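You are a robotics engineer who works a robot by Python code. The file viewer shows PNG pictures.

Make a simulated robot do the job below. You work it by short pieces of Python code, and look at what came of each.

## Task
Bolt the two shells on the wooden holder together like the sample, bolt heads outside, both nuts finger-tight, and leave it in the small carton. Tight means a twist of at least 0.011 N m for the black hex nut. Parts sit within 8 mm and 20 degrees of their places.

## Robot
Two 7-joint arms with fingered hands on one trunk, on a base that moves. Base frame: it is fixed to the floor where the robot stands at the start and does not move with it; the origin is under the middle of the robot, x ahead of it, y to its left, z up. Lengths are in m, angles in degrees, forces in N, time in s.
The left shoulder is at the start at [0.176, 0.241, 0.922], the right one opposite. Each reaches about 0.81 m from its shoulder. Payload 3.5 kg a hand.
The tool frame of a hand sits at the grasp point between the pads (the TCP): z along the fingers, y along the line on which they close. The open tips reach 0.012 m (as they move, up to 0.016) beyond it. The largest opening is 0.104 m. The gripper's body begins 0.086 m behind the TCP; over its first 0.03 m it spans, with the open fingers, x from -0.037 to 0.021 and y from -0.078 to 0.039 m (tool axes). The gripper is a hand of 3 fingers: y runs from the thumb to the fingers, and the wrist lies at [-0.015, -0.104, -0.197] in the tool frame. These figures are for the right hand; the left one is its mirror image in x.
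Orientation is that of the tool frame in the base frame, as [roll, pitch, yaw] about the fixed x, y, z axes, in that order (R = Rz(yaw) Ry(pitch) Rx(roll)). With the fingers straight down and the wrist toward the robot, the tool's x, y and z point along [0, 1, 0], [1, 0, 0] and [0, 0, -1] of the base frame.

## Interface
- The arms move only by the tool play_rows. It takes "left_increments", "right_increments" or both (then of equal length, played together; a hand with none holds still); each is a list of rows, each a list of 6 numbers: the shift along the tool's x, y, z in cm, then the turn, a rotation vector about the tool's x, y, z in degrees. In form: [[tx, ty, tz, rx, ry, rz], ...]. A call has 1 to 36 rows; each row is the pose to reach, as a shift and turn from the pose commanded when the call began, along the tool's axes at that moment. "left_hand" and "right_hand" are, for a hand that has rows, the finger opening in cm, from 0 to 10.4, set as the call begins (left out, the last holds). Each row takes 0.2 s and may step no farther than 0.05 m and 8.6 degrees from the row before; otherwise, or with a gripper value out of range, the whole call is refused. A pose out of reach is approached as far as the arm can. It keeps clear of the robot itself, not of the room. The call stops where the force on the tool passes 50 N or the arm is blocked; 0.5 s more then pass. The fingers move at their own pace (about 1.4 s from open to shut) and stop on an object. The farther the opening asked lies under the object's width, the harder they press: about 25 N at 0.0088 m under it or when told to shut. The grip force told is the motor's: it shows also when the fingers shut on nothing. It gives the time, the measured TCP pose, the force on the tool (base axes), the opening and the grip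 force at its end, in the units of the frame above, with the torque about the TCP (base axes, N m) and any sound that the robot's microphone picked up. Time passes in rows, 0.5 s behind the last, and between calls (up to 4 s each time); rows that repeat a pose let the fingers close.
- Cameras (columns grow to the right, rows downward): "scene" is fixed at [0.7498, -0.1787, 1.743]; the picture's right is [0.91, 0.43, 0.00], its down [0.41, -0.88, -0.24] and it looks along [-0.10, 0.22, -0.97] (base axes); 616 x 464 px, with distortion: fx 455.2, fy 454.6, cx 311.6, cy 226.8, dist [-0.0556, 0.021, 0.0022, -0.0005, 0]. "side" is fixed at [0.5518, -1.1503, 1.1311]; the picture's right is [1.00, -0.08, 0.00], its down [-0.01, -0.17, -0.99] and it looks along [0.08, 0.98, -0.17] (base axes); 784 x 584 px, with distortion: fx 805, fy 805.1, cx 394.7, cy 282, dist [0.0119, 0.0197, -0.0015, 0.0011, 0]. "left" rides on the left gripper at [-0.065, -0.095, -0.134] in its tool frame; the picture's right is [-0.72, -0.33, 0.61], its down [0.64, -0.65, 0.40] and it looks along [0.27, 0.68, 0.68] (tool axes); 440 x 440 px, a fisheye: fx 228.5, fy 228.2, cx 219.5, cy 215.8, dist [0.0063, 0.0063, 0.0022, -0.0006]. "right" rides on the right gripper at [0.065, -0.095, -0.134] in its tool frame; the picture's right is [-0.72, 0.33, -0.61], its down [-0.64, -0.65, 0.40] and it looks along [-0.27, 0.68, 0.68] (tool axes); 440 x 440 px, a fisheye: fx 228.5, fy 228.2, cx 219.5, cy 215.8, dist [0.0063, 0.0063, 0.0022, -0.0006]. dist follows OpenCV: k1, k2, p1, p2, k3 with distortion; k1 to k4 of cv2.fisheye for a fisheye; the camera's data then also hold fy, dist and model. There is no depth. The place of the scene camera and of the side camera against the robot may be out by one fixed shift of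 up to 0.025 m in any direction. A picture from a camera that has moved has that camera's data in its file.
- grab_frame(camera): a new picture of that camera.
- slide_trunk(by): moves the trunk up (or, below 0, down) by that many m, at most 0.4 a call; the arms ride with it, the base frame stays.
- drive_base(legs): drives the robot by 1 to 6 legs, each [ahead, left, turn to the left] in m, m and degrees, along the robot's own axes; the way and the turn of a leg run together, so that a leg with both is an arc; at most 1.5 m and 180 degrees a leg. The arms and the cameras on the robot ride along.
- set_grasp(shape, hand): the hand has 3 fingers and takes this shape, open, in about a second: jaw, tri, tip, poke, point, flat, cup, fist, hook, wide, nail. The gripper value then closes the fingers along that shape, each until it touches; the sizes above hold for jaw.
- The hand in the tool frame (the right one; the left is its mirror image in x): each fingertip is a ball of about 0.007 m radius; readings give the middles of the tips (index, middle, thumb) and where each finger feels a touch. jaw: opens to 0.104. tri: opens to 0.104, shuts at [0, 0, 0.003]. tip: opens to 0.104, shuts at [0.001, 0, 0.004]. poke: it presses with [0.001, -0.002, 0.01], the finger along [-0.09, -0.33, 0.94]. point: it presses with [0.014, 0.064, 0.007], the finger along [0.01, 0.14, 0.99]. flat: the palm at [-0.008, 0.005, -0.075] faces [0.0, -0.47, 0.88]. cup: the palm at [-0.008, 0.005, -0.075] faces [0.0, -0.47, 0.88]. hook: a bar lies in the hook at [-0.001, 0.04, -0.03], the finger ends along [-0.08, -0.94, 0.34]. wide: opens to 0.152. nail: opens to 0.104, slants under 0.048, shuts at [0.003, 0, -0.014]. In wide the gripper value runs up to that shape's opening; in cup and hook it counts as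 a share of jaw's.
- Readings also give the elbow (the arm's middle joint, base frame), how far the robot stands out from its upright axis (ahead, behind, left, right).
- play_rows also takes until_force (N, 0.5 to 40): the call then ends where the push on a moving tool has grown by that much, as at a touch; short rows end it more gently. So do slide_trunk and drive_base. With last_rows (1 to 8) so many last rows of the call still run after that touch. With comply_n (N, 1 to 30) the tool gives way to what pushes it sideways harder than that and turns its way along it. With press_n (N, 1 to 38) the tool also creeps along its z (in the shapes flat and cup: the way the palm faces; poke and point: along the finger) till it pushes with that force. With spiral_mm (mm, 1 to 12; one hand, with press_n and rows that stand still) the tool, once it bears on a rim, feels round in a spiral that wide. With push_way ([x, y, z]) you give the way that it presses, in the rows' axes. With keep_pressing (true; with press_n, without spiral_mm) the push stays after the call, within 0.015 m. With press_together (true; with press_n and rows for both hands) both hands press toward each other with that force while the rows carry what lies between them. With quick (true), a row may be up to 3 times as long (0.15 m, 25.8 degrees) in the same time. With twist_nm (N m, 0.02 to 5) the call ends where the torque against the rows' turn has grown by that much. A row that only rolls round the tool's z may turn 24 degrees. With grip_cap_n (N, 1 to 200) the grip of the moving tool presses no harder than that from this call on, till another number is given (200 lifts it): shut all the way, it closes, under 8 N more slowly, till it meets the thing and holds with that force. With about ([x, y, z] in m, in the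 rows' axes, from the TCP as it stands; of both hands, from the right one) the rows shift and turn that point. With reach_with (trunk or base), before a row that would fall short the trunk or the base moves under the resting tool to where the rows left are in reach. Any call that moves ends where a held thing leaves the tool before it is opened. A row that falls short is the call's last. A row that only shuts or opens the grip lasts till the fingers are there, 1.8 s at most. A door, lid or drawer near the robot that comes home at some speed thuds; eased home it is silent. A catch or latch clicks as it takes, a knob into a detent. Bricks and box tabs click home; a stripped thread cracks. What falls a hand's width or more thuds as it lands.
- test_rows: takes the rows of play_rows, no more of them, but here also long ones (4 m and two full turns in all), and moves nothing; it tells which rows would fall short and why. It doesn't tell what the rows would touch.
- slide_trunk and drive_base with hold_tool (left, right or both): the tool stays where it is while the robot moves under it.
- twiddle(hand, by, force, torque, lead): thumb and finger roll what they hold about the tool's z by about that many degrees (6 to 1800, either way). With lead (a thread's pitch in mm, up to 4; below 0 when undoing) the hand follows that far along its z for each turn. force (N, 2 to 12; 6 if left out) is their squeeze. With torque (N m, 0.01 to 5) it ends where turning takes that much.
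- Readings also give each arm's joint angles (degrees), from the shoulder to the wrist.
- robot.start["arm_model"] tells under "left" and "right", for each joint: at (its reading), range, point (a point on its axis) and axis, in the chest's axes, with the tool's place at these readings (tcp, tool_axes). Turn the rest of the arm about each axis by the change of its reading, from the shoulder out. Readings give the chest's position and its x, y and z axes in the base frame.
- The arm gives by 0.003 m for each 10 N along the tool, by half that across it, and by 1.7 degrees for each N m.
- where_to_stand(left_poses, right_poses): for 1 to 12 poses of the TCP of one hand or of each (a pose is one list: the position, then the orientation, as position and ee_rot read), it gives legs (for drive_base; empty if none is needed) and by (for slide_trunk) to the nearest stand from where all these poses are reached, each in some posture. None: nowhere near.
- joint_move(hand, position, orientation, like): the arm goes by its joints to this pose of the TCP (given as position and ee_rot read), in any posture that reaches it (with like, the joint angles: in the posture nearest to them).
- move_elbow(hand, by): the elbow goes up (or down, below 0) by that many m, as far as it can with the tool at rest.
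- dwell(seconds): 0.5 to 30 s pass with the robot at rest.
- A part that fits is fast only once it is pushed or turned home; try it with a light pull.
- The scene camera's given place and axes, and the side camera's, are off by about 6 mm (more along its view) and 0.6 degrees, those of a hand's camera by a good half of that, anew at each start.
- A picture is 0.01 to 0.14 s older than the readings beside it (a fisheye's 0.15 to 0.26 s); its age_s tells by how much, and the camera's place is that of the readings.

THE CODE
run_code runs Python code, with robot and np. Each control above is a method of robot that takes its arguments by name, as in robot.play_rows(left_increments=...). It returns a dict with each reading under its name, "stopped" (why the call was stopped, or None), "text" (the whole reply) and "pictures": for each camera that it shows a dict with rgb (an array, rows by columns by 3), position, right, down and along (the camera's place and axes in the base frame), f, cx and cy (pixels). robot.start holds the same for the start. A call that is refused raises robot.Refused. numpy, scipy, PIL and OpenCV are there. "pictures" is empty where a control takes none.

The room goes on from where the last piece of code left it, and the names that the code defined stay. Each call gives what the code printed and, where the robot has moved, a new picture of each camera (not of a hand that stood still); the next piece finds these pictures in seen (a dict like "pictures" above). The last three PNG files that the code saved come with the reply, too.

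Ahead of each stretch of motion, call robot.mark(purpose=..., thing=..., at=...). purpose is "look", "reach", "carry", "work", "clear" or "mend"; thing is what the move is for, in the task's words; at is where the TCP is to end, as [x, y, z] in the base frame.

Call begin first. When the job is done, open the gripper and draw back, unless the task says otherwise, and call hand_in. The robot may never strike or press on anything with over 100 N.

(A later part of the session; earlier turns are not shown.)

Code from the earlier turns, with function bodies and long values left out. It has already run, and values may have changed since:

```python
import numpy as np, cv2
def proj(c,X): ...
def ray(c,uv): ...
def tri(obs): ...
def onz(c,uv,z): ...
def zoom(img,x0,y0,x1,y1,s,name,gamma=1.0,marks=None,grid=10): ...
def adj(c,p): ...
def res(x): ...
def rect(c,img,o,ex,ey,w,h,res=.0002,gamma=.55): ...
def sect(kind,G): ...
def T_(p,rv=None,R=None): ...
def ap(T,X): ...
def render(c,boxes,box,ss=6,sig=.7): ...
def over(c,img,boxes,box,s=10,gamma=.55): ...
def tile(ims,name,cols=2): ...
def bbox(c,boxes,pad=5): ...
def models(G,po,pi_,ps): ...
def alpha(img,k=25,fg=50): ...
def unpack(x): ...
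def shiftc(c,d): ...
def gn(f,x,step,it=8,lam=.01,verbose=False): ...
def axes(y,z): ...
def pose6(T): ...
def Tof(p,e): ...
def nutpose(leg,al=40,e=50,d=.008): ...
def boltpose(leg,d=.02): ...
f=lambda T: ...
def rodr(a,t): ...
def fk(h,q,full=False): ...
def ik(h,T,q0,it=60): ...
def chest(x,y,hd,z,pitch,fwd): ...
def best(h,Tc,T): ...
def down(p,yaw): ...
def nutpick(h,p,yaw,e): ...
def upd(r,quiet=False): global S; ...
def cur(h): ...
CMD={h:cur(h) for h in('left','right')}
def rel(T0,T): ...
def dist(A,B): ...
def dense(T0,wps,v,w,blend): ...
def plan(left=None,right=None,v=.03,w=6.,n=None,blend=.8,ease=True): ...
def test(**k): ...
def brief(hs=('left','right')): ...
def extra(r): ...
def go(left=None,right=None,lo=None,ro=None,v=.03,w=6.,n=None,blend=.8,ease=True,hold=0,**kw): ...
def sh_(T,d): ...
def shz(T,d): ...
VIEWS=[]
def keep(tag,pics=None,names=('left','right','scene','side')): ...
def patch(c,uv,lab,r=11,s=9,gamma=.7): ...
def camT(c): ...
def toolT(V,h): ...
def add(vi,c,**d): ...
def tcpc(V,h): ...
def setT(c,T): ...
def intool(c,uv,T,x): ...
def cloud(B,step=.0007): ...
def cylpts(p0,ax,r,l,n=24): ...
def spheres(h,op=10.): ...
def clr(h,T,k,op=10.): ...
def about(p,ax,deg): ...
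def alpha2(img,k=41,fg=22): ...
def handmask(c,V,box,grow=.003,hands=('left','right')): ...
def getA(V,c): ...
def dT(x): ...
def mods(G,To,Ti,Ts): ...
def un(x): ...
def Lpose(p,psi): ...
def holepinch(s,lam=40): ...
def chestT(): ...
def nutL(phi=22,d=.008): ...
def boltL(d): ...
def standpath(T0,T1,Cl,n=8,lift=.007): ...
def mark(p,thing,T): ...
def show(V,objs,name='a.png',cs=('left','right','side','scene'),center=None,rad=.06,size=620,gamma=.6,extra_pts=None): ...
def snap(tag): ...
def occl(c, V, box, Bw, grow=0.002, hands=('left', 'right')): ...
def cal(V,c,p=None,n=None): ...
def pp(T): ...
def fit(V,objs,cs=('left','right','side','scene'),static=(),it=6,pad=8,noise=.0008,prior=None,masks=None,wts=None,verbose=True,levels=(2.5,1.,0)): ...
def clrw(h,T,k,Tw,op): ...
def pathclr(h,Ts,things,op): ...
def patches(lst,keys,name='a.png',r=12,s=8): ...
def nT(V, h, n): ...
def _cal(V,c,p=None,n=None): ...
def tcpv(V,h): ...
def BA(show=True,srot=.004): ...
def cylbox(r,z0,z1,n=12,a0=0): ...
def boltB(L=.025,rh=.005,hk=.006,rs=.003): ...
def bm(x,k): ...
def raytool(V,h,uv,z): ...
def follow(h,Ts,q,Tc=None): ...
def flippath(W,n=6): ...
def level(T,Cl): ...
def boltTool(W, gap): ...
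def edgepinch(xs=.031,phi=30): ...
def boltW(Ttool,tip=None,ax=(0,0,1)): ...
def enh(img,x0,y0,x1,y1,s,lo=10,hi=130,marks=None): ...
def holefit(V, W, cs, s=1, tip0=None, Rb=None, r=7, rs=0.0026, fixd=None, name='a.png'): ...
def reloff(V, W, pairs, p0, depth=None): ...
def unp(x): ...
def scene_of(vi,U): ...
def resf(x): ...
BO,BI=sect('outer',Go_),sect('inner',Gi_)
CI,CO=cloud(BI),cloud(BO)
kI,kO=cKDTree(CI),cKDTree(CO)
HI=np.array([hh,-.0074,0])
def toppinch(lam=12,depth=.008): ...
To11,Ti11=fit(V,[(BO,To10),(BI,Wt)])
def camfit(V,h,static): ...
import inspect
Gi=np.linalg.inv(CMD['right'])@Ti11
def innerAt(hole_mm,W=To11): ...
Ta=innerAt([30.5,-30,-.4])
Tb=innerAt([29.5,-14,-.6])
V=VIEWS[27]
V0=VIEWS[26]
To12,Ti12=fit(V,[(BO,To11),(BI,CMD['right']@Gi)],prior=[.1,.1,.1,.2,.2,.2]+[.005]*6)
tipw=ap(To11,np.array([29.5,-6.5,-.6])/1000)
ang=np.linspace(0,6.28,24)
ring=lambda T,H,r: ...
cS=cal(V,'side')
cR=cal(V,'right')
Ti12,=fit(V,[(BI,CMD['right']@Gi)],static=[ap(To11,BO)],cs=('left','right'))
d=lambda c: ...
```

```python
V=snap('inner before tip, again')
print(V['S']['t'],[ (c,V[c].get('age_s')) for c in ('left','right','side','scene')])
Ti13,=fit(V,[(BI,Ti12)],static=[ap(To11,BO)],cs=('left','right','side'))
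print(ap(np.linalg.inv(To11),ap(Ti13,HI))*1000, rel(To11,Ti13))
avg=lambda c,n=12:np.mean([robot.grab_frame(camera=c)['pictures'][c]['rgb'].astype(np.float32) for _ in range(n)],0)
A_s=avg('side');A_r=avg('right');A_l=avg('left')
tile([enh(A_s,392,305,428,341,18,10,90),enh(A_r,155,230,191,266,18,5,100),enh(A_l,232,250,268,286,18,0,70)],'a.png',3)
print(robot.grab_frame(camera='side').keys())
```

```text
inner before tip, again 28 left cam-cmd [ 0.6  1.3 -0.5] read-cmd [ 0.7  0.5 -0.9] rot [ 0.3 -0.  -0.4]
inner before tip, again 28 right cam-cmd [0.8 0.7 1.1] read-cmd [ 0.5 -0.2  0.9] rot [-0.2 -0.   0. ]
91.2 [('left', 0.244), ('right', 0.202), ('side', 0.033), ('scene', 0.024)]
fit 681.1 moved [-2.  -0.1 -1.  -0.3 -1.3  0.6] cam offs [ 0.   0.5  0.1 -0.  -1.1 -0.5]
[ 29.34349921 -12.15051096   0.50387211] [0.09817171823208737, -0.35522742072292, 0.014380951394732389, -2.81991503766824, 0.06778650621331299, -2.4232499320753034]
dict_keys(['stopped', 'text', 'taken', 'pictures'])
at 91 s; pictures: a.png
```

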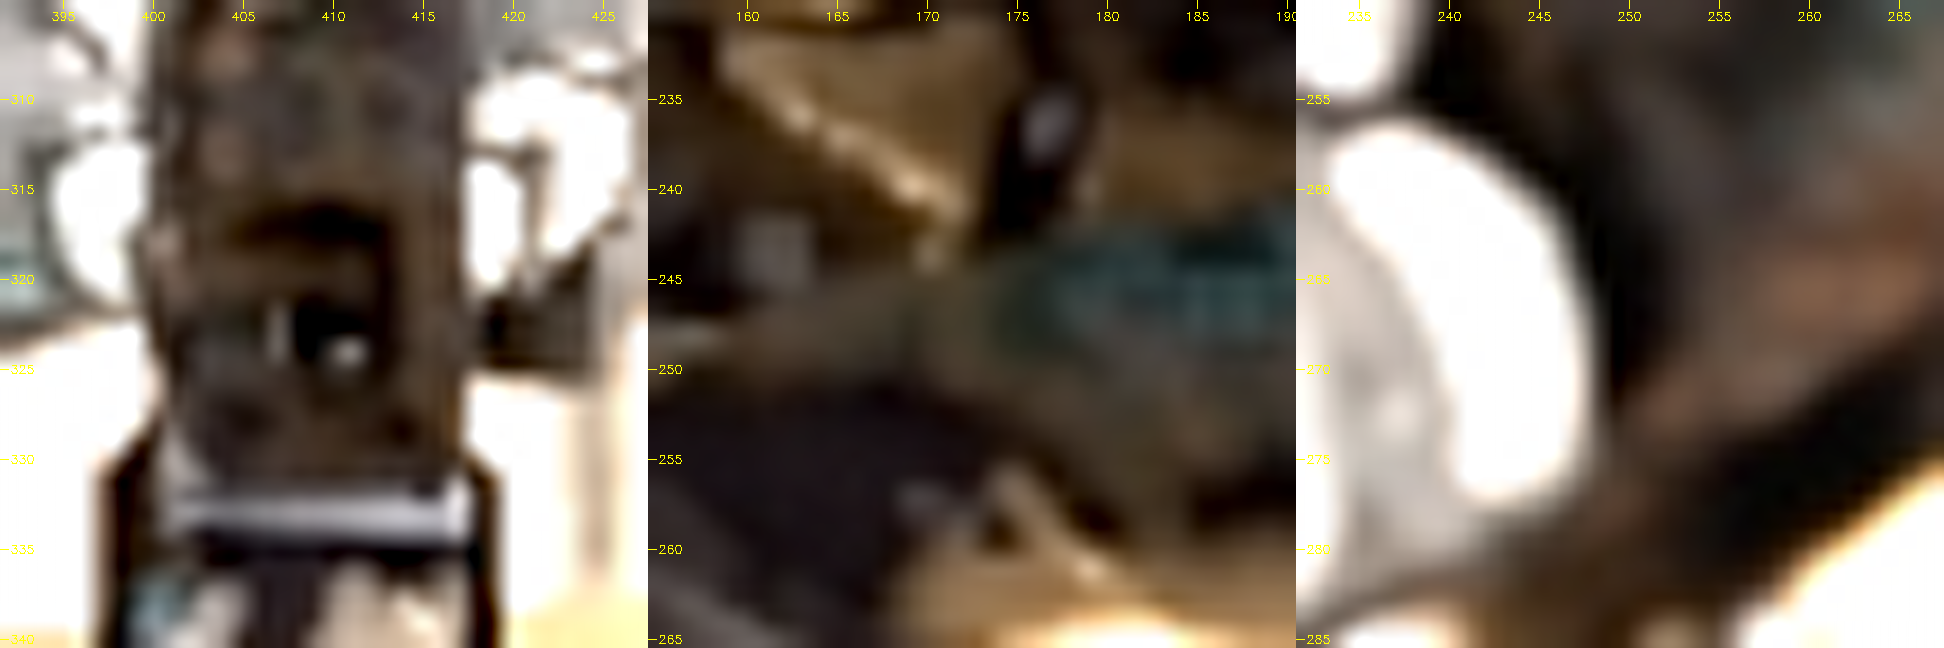

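```python
ex_s,ey_s,ez_s=To11[:3,0],To11[:3,1],To11[:3,2]
hw=ap(Ti13,HI)
T1=about(hw,ex_s,2.0)@CMD['right'];T1[:3,3]+=ey_s*.0095-ez_s*.0004
Gi=np.linalg.inv(CMD['right'])@Ti13
c=ap(np.linalg.inv(To11)@T1@Gi,CI);d,_=kO.query(c);print('shell-shell',round(d.min()*1000,1),'hand-outer',clrw('right',T1,kO,To11,2))
mark('carry','inner shell',T1)
r=go(right=[T1],n=5,hold=1)
V=snap('inner on?')
Ti14,=fit(V,[(BI,CMD['right']@Gi)],static=[ap(To11,BO)],cs=('left','right','side'))
print(ap(np.linalg.inv(To11),ap(Ti14,HI))*1000, rel(To11,Ti14))
show(V,[ap(To11,BO),ap(Ti14,BI)],'c.png',rad=.06)
tile([enh(avg('side'),392,305,428,341,18,10,90),enh(avg('right'),155,230,191,266,18,5,100)],'a.png',2)
```

```text
shell-shell 3.5 hand-outer 2.0
t 92.6
  + left_touch : [[-0.0011, 0.0037, 0.0027], None, [-0.0009, -0.0057, 0.0012]]
  + right_touch : [[0.0011, 0.0004, 0.0046], None, [0.0011, -0.0023, 0.0026]]
  + right joints allow a turn about the tool's z of : [90.0, -100.0]
right pos [0.6746, 0.199, 0.8792] rot [177.5, 17.3, 156.2] F [0.3, 0.4, -1.3] M [0.03, 0.03, -0.03] open 0.0021 grip 9.0 
   tips [[0.0015, 0.0045, 0.0028], [-0.0091, -0.0021, -0.0587], [0.0012, -0.0073, 0.0025]] q [77.0, 6.1, -82.6, 103.4, 42.6, -65.3, 13.4] err(tool mm,deg) [-1.1 -1.4 -0.1 -0.1  0.   0.1]
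inner on? 29 left cam-cmd [ 0.6  1.5 -0.6] read-cmd [ 0.7  0.6 -0.9] rot [ 0.3  0.  -0.4]
inner on? 29 right cam-cmd [-0.8  0.4  0. ] read-cmd [ 0.4 -1.7  0.4] rot [-0.1  0.1  0.3]
fit 249.4 moved [-2.4 -4.5  0.1 -0.7 -1.3  5.3] cam offs [-0.1 -0.   0.3  0.  -1.  -0. ]
[25.0812085  -6.51559904  0.16552752] [-0.401957416046983, -0.09643378817755788, -0.07164861123072352, -1.6955838977830777, -1.3678921393786654, 3.637626275021762]
at 93 s; pictures: scene, right, side, c.png, a.png
```

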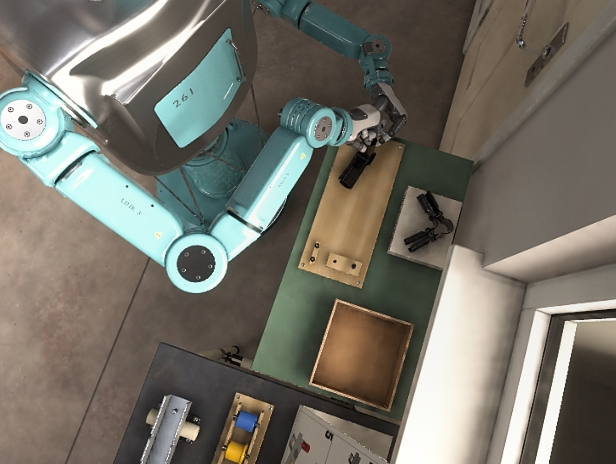

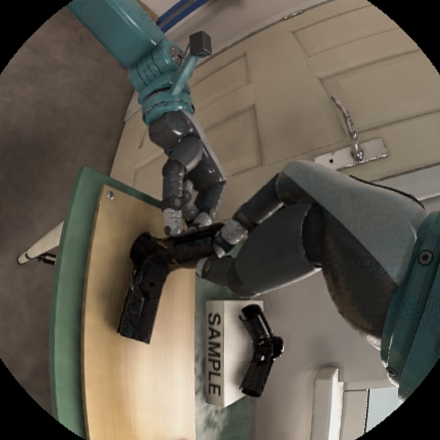

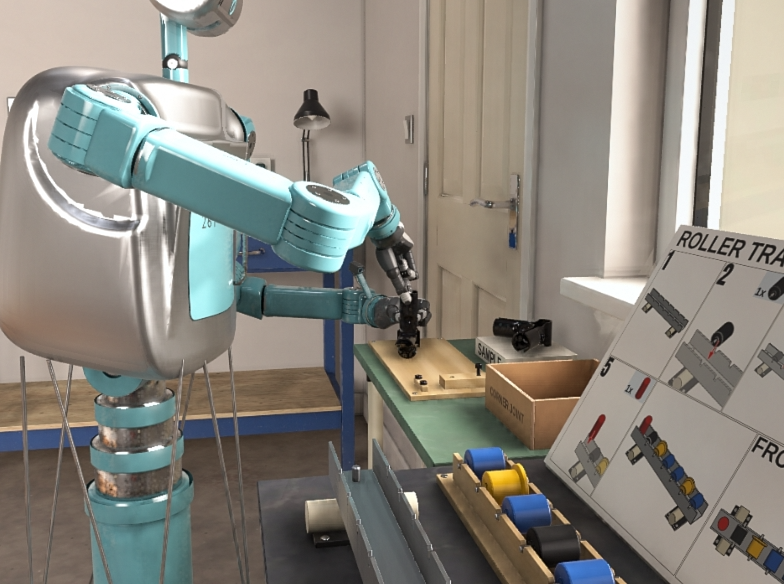

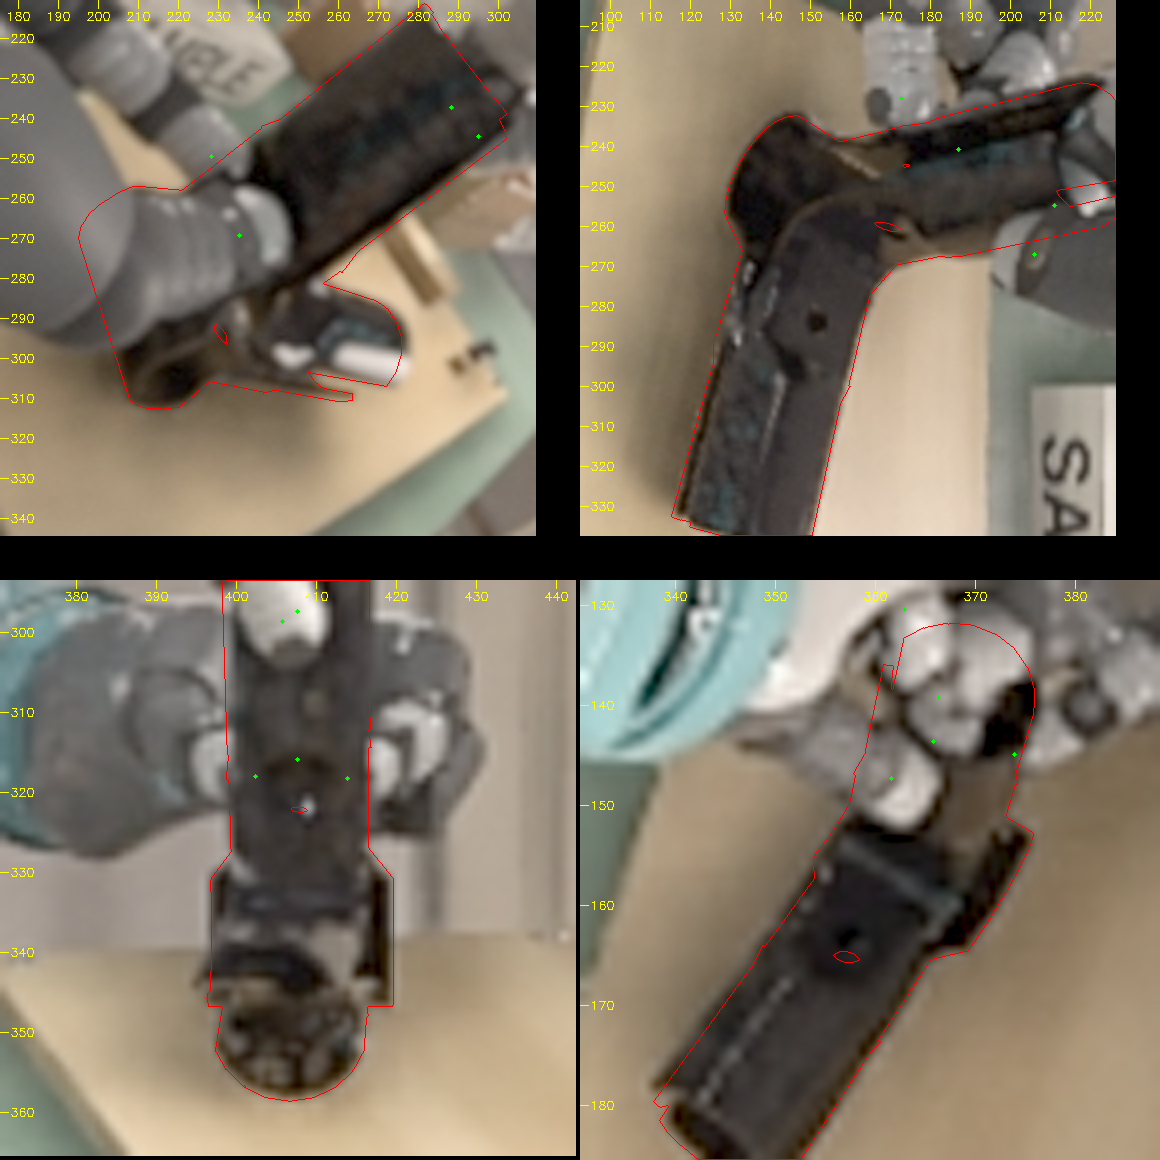

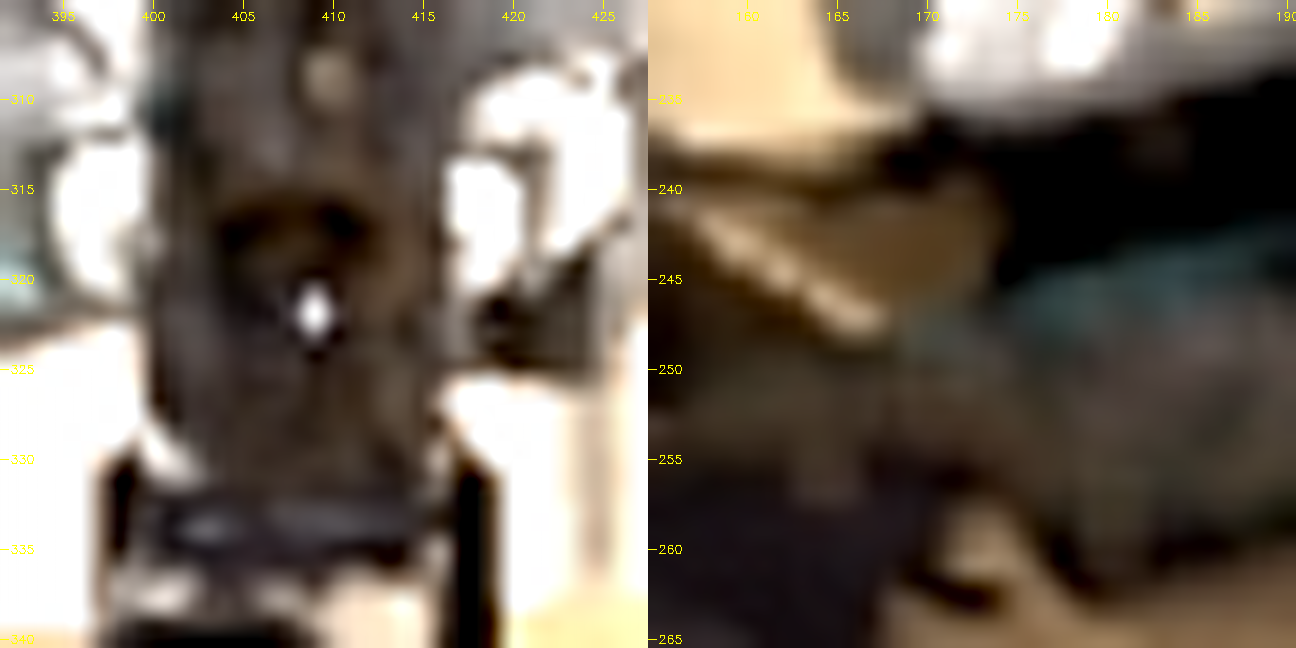

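```python
T2=CMD['right'].copy();T2[:3,3]+=ex_s*.0016+ez_s*.0006
mark('work','inner shell',T2)
r=go(right=[T2],n=2,hold=2)
V=snap('inner on? 2')
Ti15,=fit(V,[(BI,CMD['right']@Gi)],static=[ap(To11,BO)],cs=('left','right','side'))
print(ap(np.linalg.inv(To11),ap(Ti15,HI))*1000, rel(To11,Ti15))
show(V,[ap(To11,BO),ap(Ti15,BI)],'c.png',rad=.06)
tile([enh(avg('side'),392,305,428,341,18,10,90),enh(avg('right'),155,237,191,273,18,5,100)],'a.png',2)
```

```text
t 93.4
  + left_mean force : [0.25, -0.41, -0.5]
  + left_touch : [[-0.0007, 0.0041, 0.0026], None, [-0.0014, -0.005, 0.0022]]
  + right_mean force : [-0.26, 0.24, -1.3]
  + right_touch : [[0.0018, 0.0002, 0.0034], None, [0.001, -0.0016, 0.0023]]
  + right joints allow a turn about the tool's z of : [90.0, -100.0]
right pos [0.674, 0.2004, 0.8806] rot [177.4, 17.1, 156.1] F [0.4, 0.2, -0.3] M [0.01, -0.03, 0.02] open 0.0021 grip 9.1 
   tips [[0.0015, 0.0045, 0.0028], [-0.0091, -0.0021, -0.0587], [0.0012, -0.0073, 0.0025]] q [77.0, 6.0, -82.5, 103.4, 42.7, -65.4, 13.4] err(tool mm,deg) [-0.5 -0.2 -0.  -0.2  0.2  0.2]
inner on? 2 30 left cam-cmd [ 0.6  1.4 -0.5] read-cmd [ 0.7  0.5 -0.9] rot [ 0.3 -0.  -0.4]
inner on? 2 30 right cam-cmd [ 1.   0.6 -1.7] read-cmd [ 0.4 -0.4  0.2] rot [-0.1  0.   0.2]
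fit 249.5 moved [-8.  -0.3 -1.4 -0.7 -1.6  1.3] cam offs [ 0.1 -0.   0.1 -0.9 -0.7 -0.2]
[22.51011473 -2.50675037 -0.80089203] [-0.6050861257729245, 0.5340864352977093, -0.1866534503493389, -1.697580021796697, -1.680188559163996, -0.9272167172377365]
at 93 s; pictures: scene, side, c.png, a.png
```

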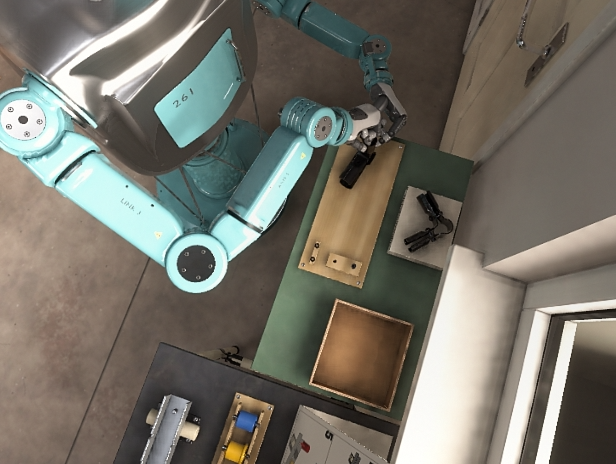

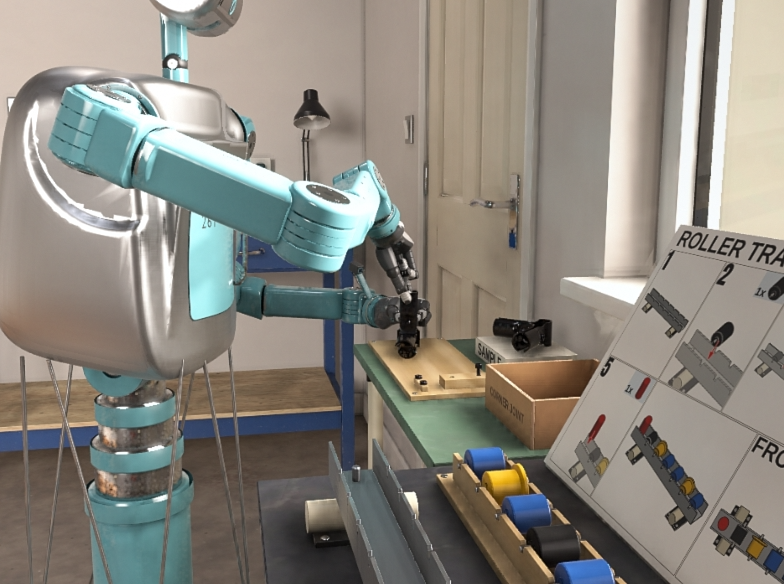

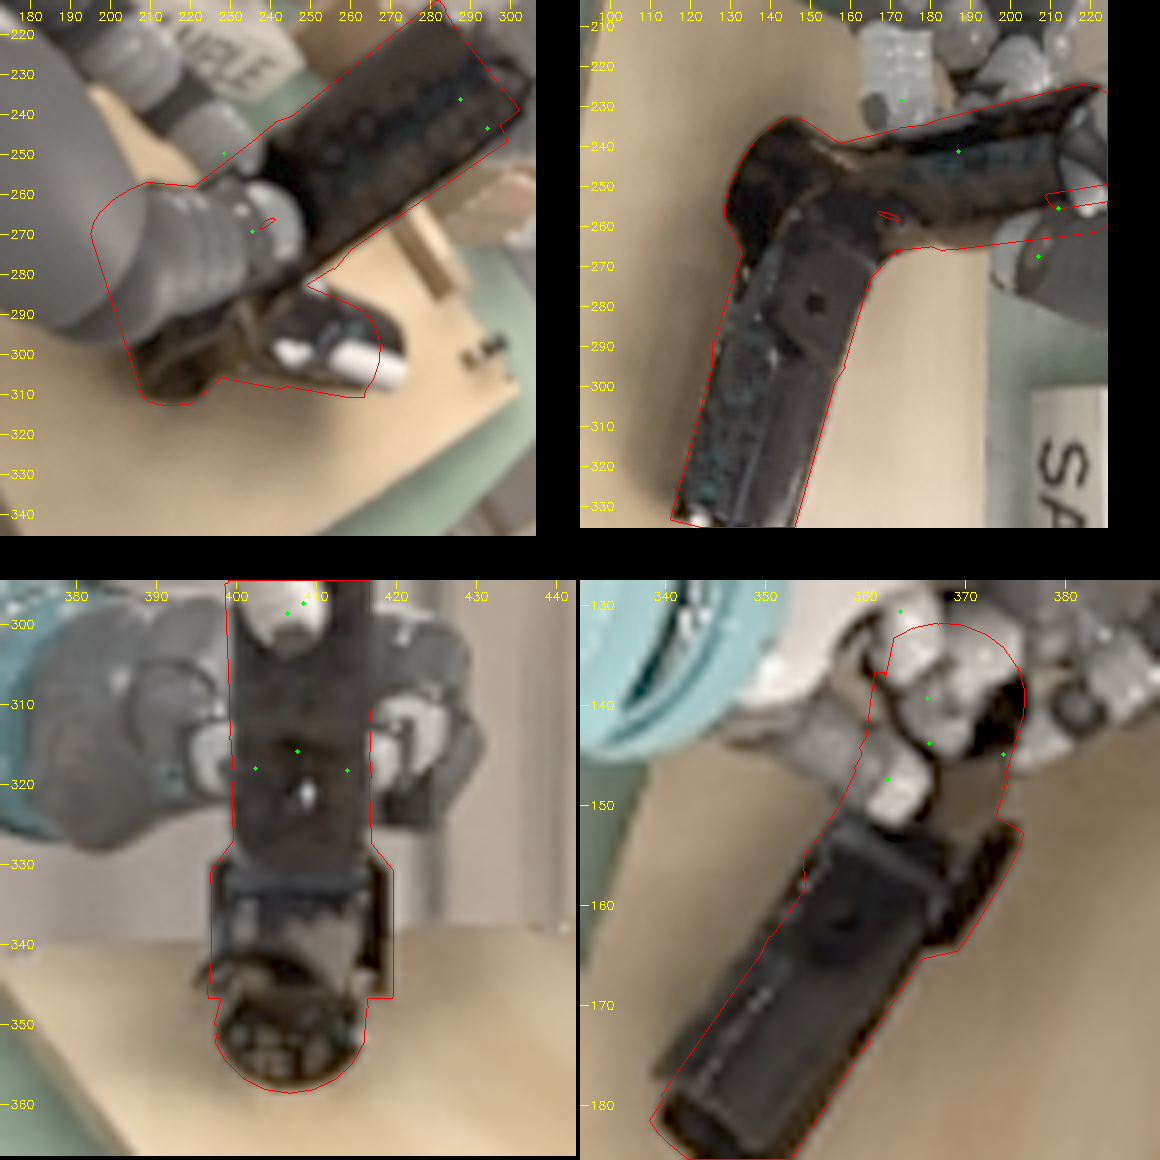

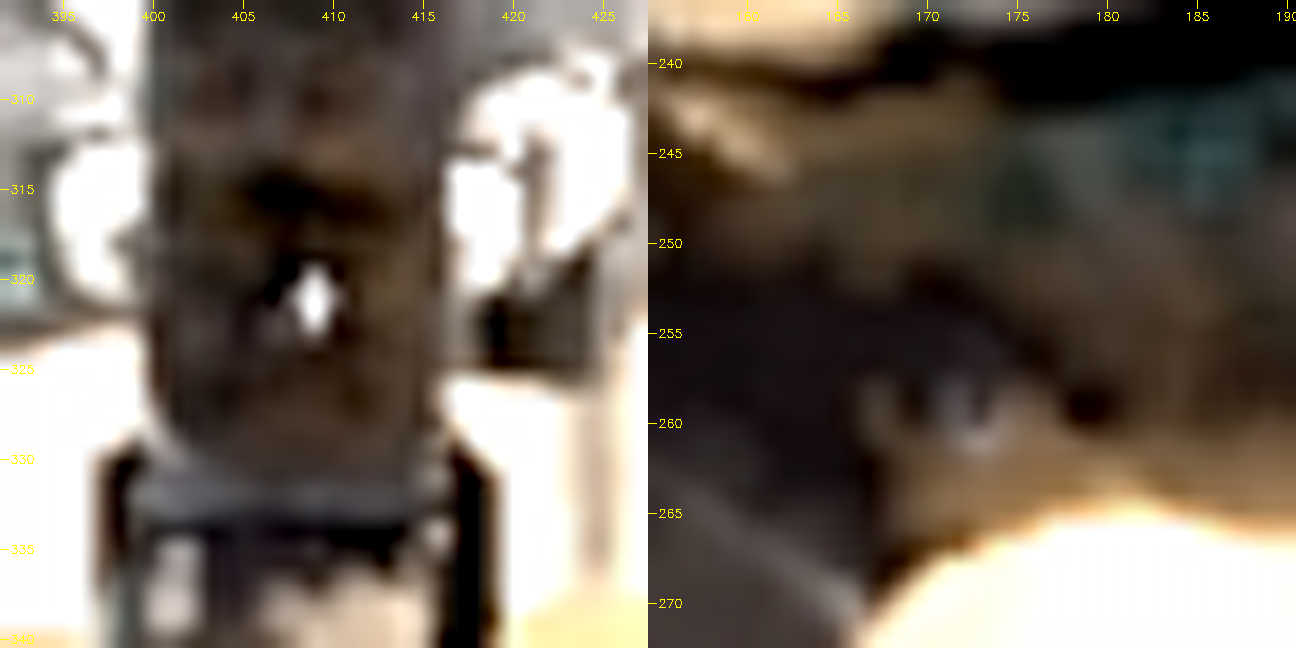

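```python
TL=shz(CMD['left'],.002) if 'shz' in globals() else None
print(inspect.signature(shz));print(rel(CMD['left'],TL))
mark('work','bolt 1',TL)
r=go(left=[TL],n=2,hold=2)
V=snap('bolt deeper')
d=lambda c,A,B:np.clip(128+2*(A[c]['rgb'].astype(int)-B[c]['rgb'].astype(int)),0,255).astype(np.uint8)
V0=VIEWS[-2]
tile([enh(avg('side'),392,305,428,341,18,10,90),enh(avg('right'),155,237,191,273,18,5,100),zoom(d('right',V,V0),105,205,235,345,4,None),zoom(d('scene',V,V0),320,110,400,200,7,None)],'a.png',2)
```

```text
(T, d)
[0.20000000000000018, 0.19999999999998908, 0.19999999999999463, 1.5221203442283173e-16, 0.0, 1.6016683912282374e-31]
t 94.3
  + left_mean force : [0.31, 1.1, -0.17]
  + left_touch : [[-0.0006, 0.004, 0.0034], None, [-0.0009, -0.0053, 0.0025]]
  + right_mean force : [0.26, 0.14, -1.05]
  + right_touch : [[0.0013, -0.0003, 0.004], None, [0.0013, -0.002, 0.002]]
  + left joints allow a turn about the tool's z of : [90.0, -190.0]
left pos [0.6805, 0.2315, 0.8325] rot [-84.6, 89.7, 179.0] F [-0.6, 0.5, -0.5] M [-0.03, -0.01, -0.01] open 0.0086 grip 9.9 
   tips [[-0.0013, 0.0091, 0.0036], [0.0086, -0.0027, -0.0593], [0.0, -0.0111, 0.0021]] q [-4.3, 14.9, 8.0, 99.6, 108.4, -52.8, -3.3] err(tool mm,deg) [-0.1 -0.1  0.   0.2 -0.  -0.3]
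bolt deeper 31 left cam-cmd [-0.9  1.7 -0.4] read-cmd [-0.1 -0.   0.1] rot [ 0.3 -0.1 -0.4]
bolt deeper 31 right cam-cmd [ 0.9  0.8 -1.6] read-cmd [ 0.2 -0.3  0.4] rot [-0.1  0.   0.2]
at 94 s; pictures: scene, side, a.png
```

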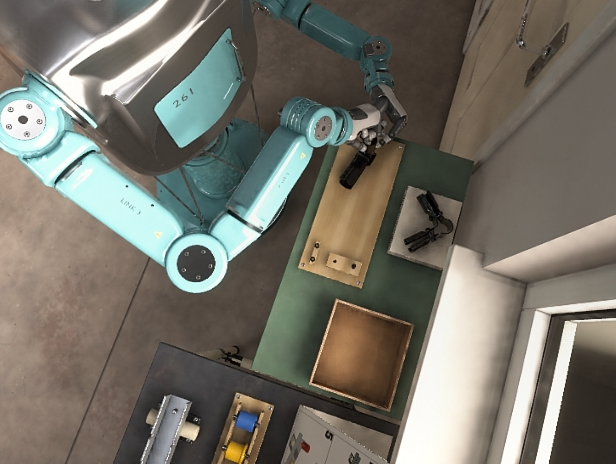

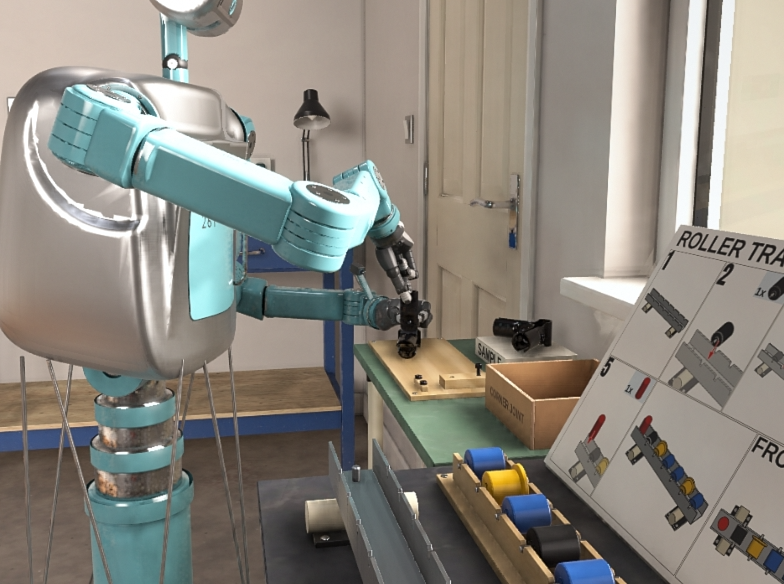

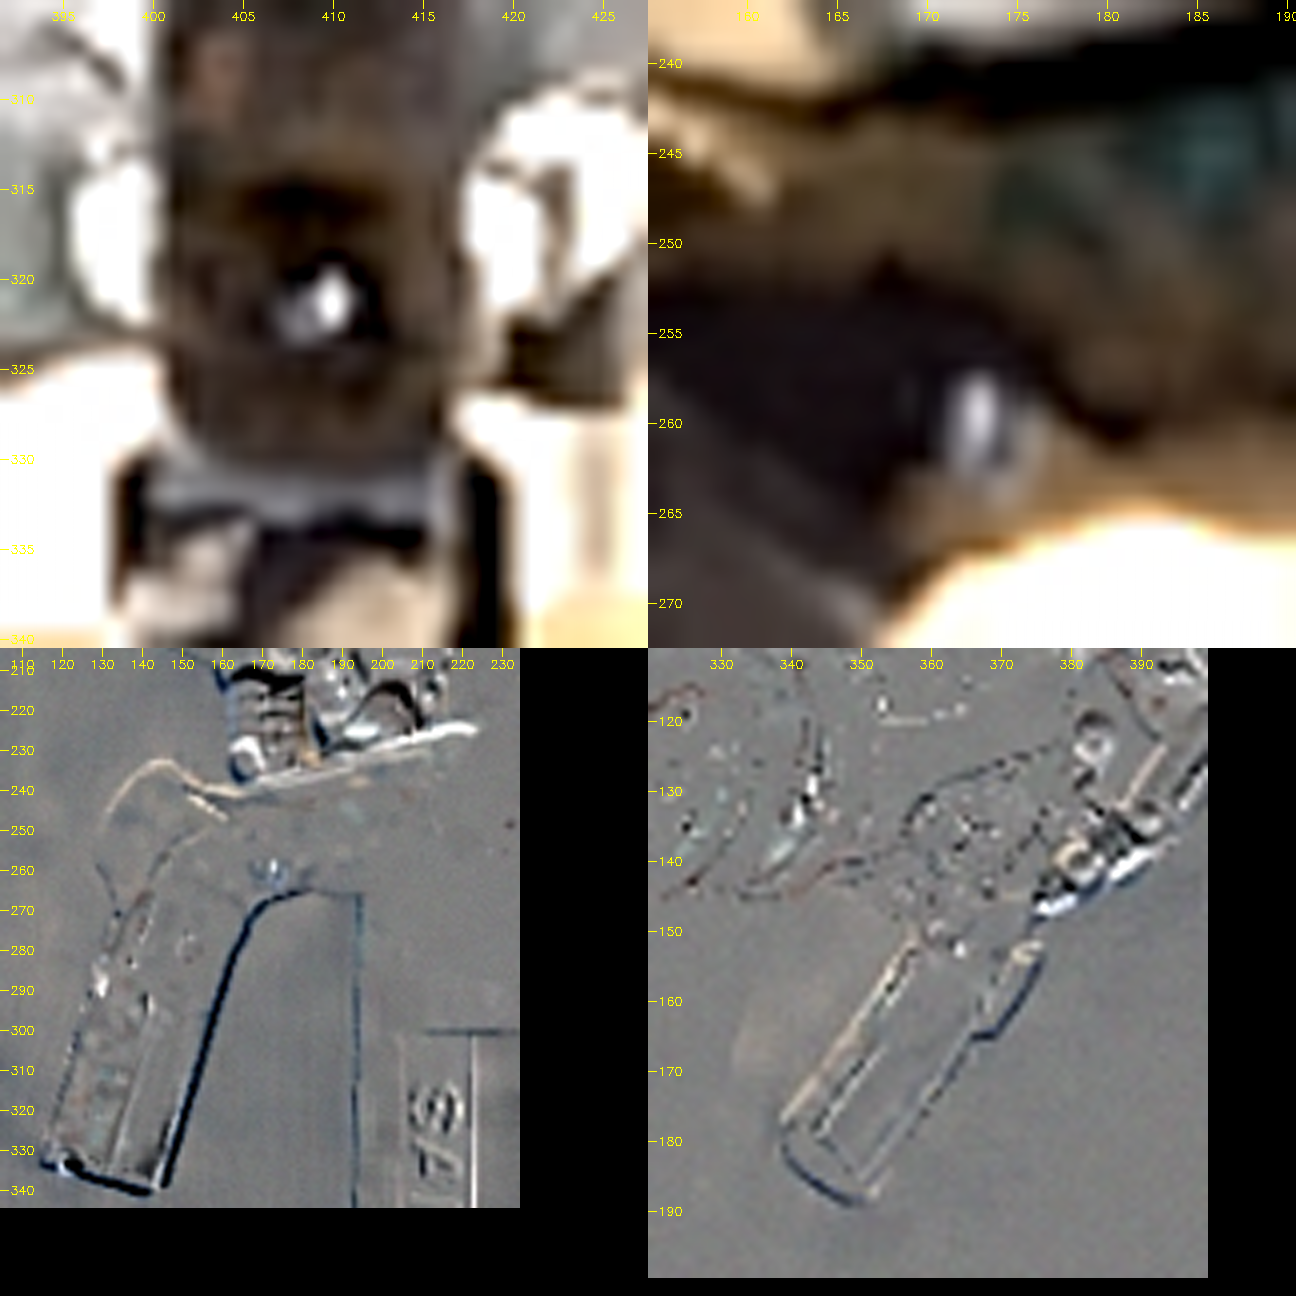

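```python
T0=CMD['right']
def mv(T,dx=0,dy=0,dz=0,W=None):
    W=To11 if W is None else W
    T=T.copy();T[:3,3]+=W[:3,:3]@np.array([dx,dy,dz])/1000;return T
seq=[mv(T0,0,-1,0),mv(T0,0,-2.2,0),mv(T0,1,-2.8,0),mv(T0,5,-3.2,0.3),mv(T0,12,-3.8,.8),mv(T0,22,-6,1.5),mv(T0,32,-11,2),mv(T0,38,-16,2)]
mark('clear','inner shell',seq[-1])
r=upd(robot.play_rows(right_increments=[rel(T0,T) for T in seq],right_hand=0.65),True);CMD['right']=seq[-1];extra(r);brief()
V=snap('inner released')
tile([zoom(V['right']['rgb'],90,180,250,340,4,None,.6),zoom(V['left']['rgb'],180,195,320,335,4,None,.6),zoom(avg('side'),370,275,450,365,7,None,.6),zoom(avg('scene'),320,110,400,200,7,None,.6)],'a.png',2)
```

```text
+ left_touch : [[-0.0007, 0.0035, 0.0033], None, [-0.0005, -0.0057, 0.0025]]
  + right joints allow a turn about the tool's z of : [80.0, -110.0]
left pos [0.6804, 0.2314, 0.8328] rot [-84.6, 89.7, 179.0] F [0.0, -0.7, 0.7] M [-0.01, -0.03, 0.0] open 0.0086 grip 9.7 
   tips [[-0.0013, 0.0091, 0.0036], [0.0086, -0.0027, -0.0593], [0.0, -0.0111, 0.0021]] q [-4.3, 14.9, 8.0, 99.7, 108.4, -52.8, -3.3] err(tool mm,deg) [-0.4 -0.1  0.1  0.2 -0.  -0.3]
right pos [0.6692, 0.1846, 0.9183] rot [177.5, 17.3, 156.1] F [0.5, -0.4, -0.4] M [0.0, 0.0, 0.02] open 0.0084 grip 0.1 
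   tips [[0.0011, 0.0096, 0.0038], [-0.0095, -0.0052, -0.0489], [-0.0002, -0.0109, 0.0021]] q [81.4, 8.6, -79.9, 108.2, 47.8, -68.6, 14.2] err(tool mm,deg) [-0.  -0.4 -0.  -0.1  0.   0.2]
inner released 32 left cam-cmd [-0.9  1.6 -0.2] read-cmd [-0.2 -0.1  0.4] rot [ 0.3 -0.1 -0.4]
inner released 32 right cam-cmd [0.6 0.3 1.2] read-cmd [-0.2 -0.4  0. ] rot [-0.1 -0.   0.3]
at 96 s; pictures: scene, right, side, a.png
```

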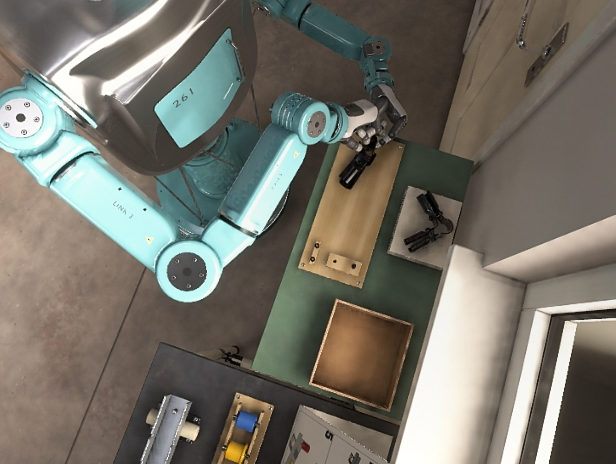

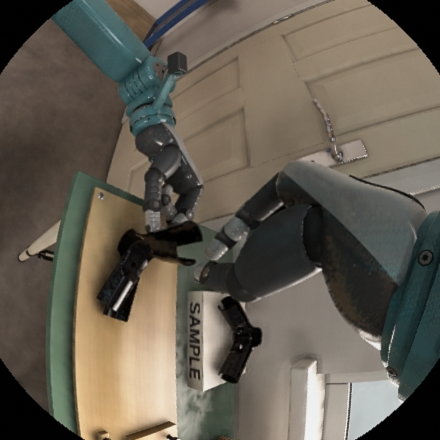

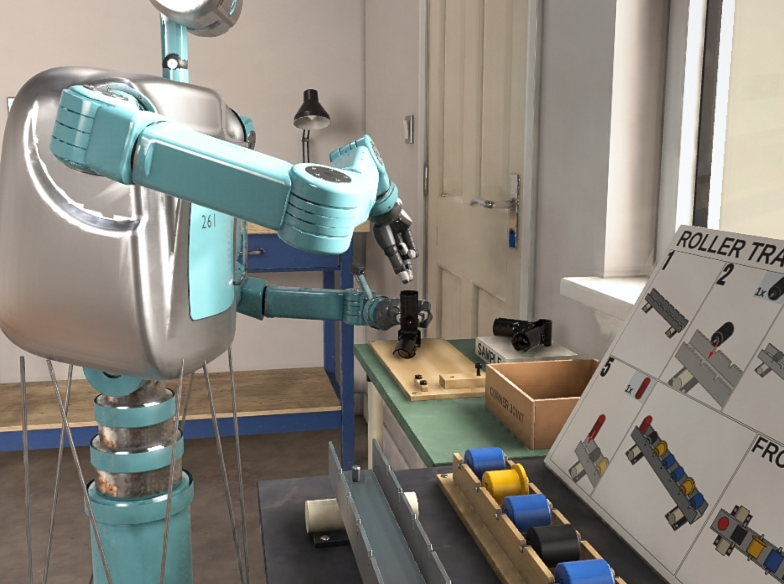

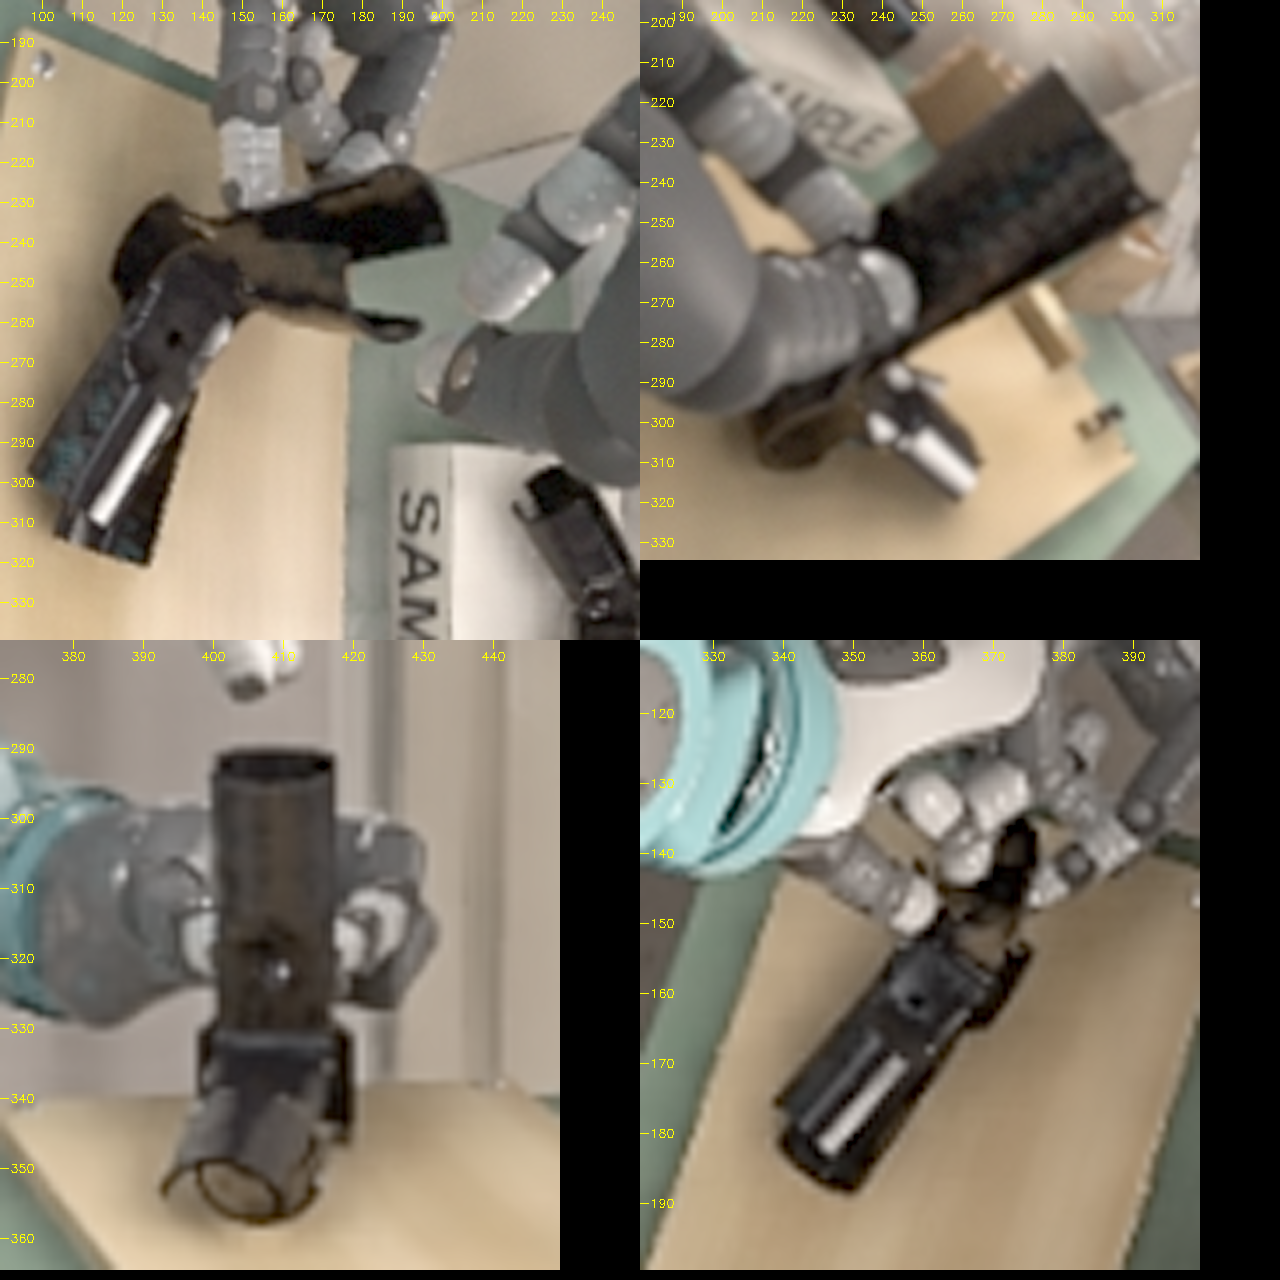

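```python
V=VIEWS[32]
To13=mv(To11,0,-1.5,-1.3)
h0=ap(To13,[.0287,-.003,0])
Tg=To13.copy();Tg[:3,3]=h0-Tg[:3,:3]@np.array(HI);Tg=about(h0,ex_s,-7)@about(h0,ez_s,-12)@Tg
show(V,[ap(To13,BO),ap(Tg,BI)],'b.png',rad=.07)
To14,Ti16=fit(V,[(BO,To13),(BI,Tg)],prior=[.2,.05,.05,.1,.2,.2]+[.005]*6)
print(rel(To11,To14));print(ap(np.linalg.inv(To14),ap(Ti16,HI))*1000, rel(To14,Ti16))
show(V,[ap(To14,BO),ap(Ti16,BI)],'c.png',rad=.07)
tile([enh(avg('side'),392,305,428,341,18,10,110),enh(avg('right'),130,228,170,268,16,5,110)],'a.png',2)
```

```text
fit 407.0 moved [ 0.1  0.9  0.7 -0.6 -0.3  0.1 -3.9  1.8  1.1 -3.3  1.  -2.4] cam offs [ 2.1  0.2  0.3 -0.6 -0.3 -1.4]
[0.004292280261819492, -0.06272251927331163, -0.08278991403291025, -0.7314400625893006, -0.3515311135213949, 0.06481218001347536]
[25.82939203 -1.80762715 -0.93110608] [-0.0029291749514270826, 1.2608707006654063, -0.23267358957331785, -9.931726679820455, 1.064017123611228, -14.870473689249389]
at 96 s; pictures: b.png, c.png, a.png
```

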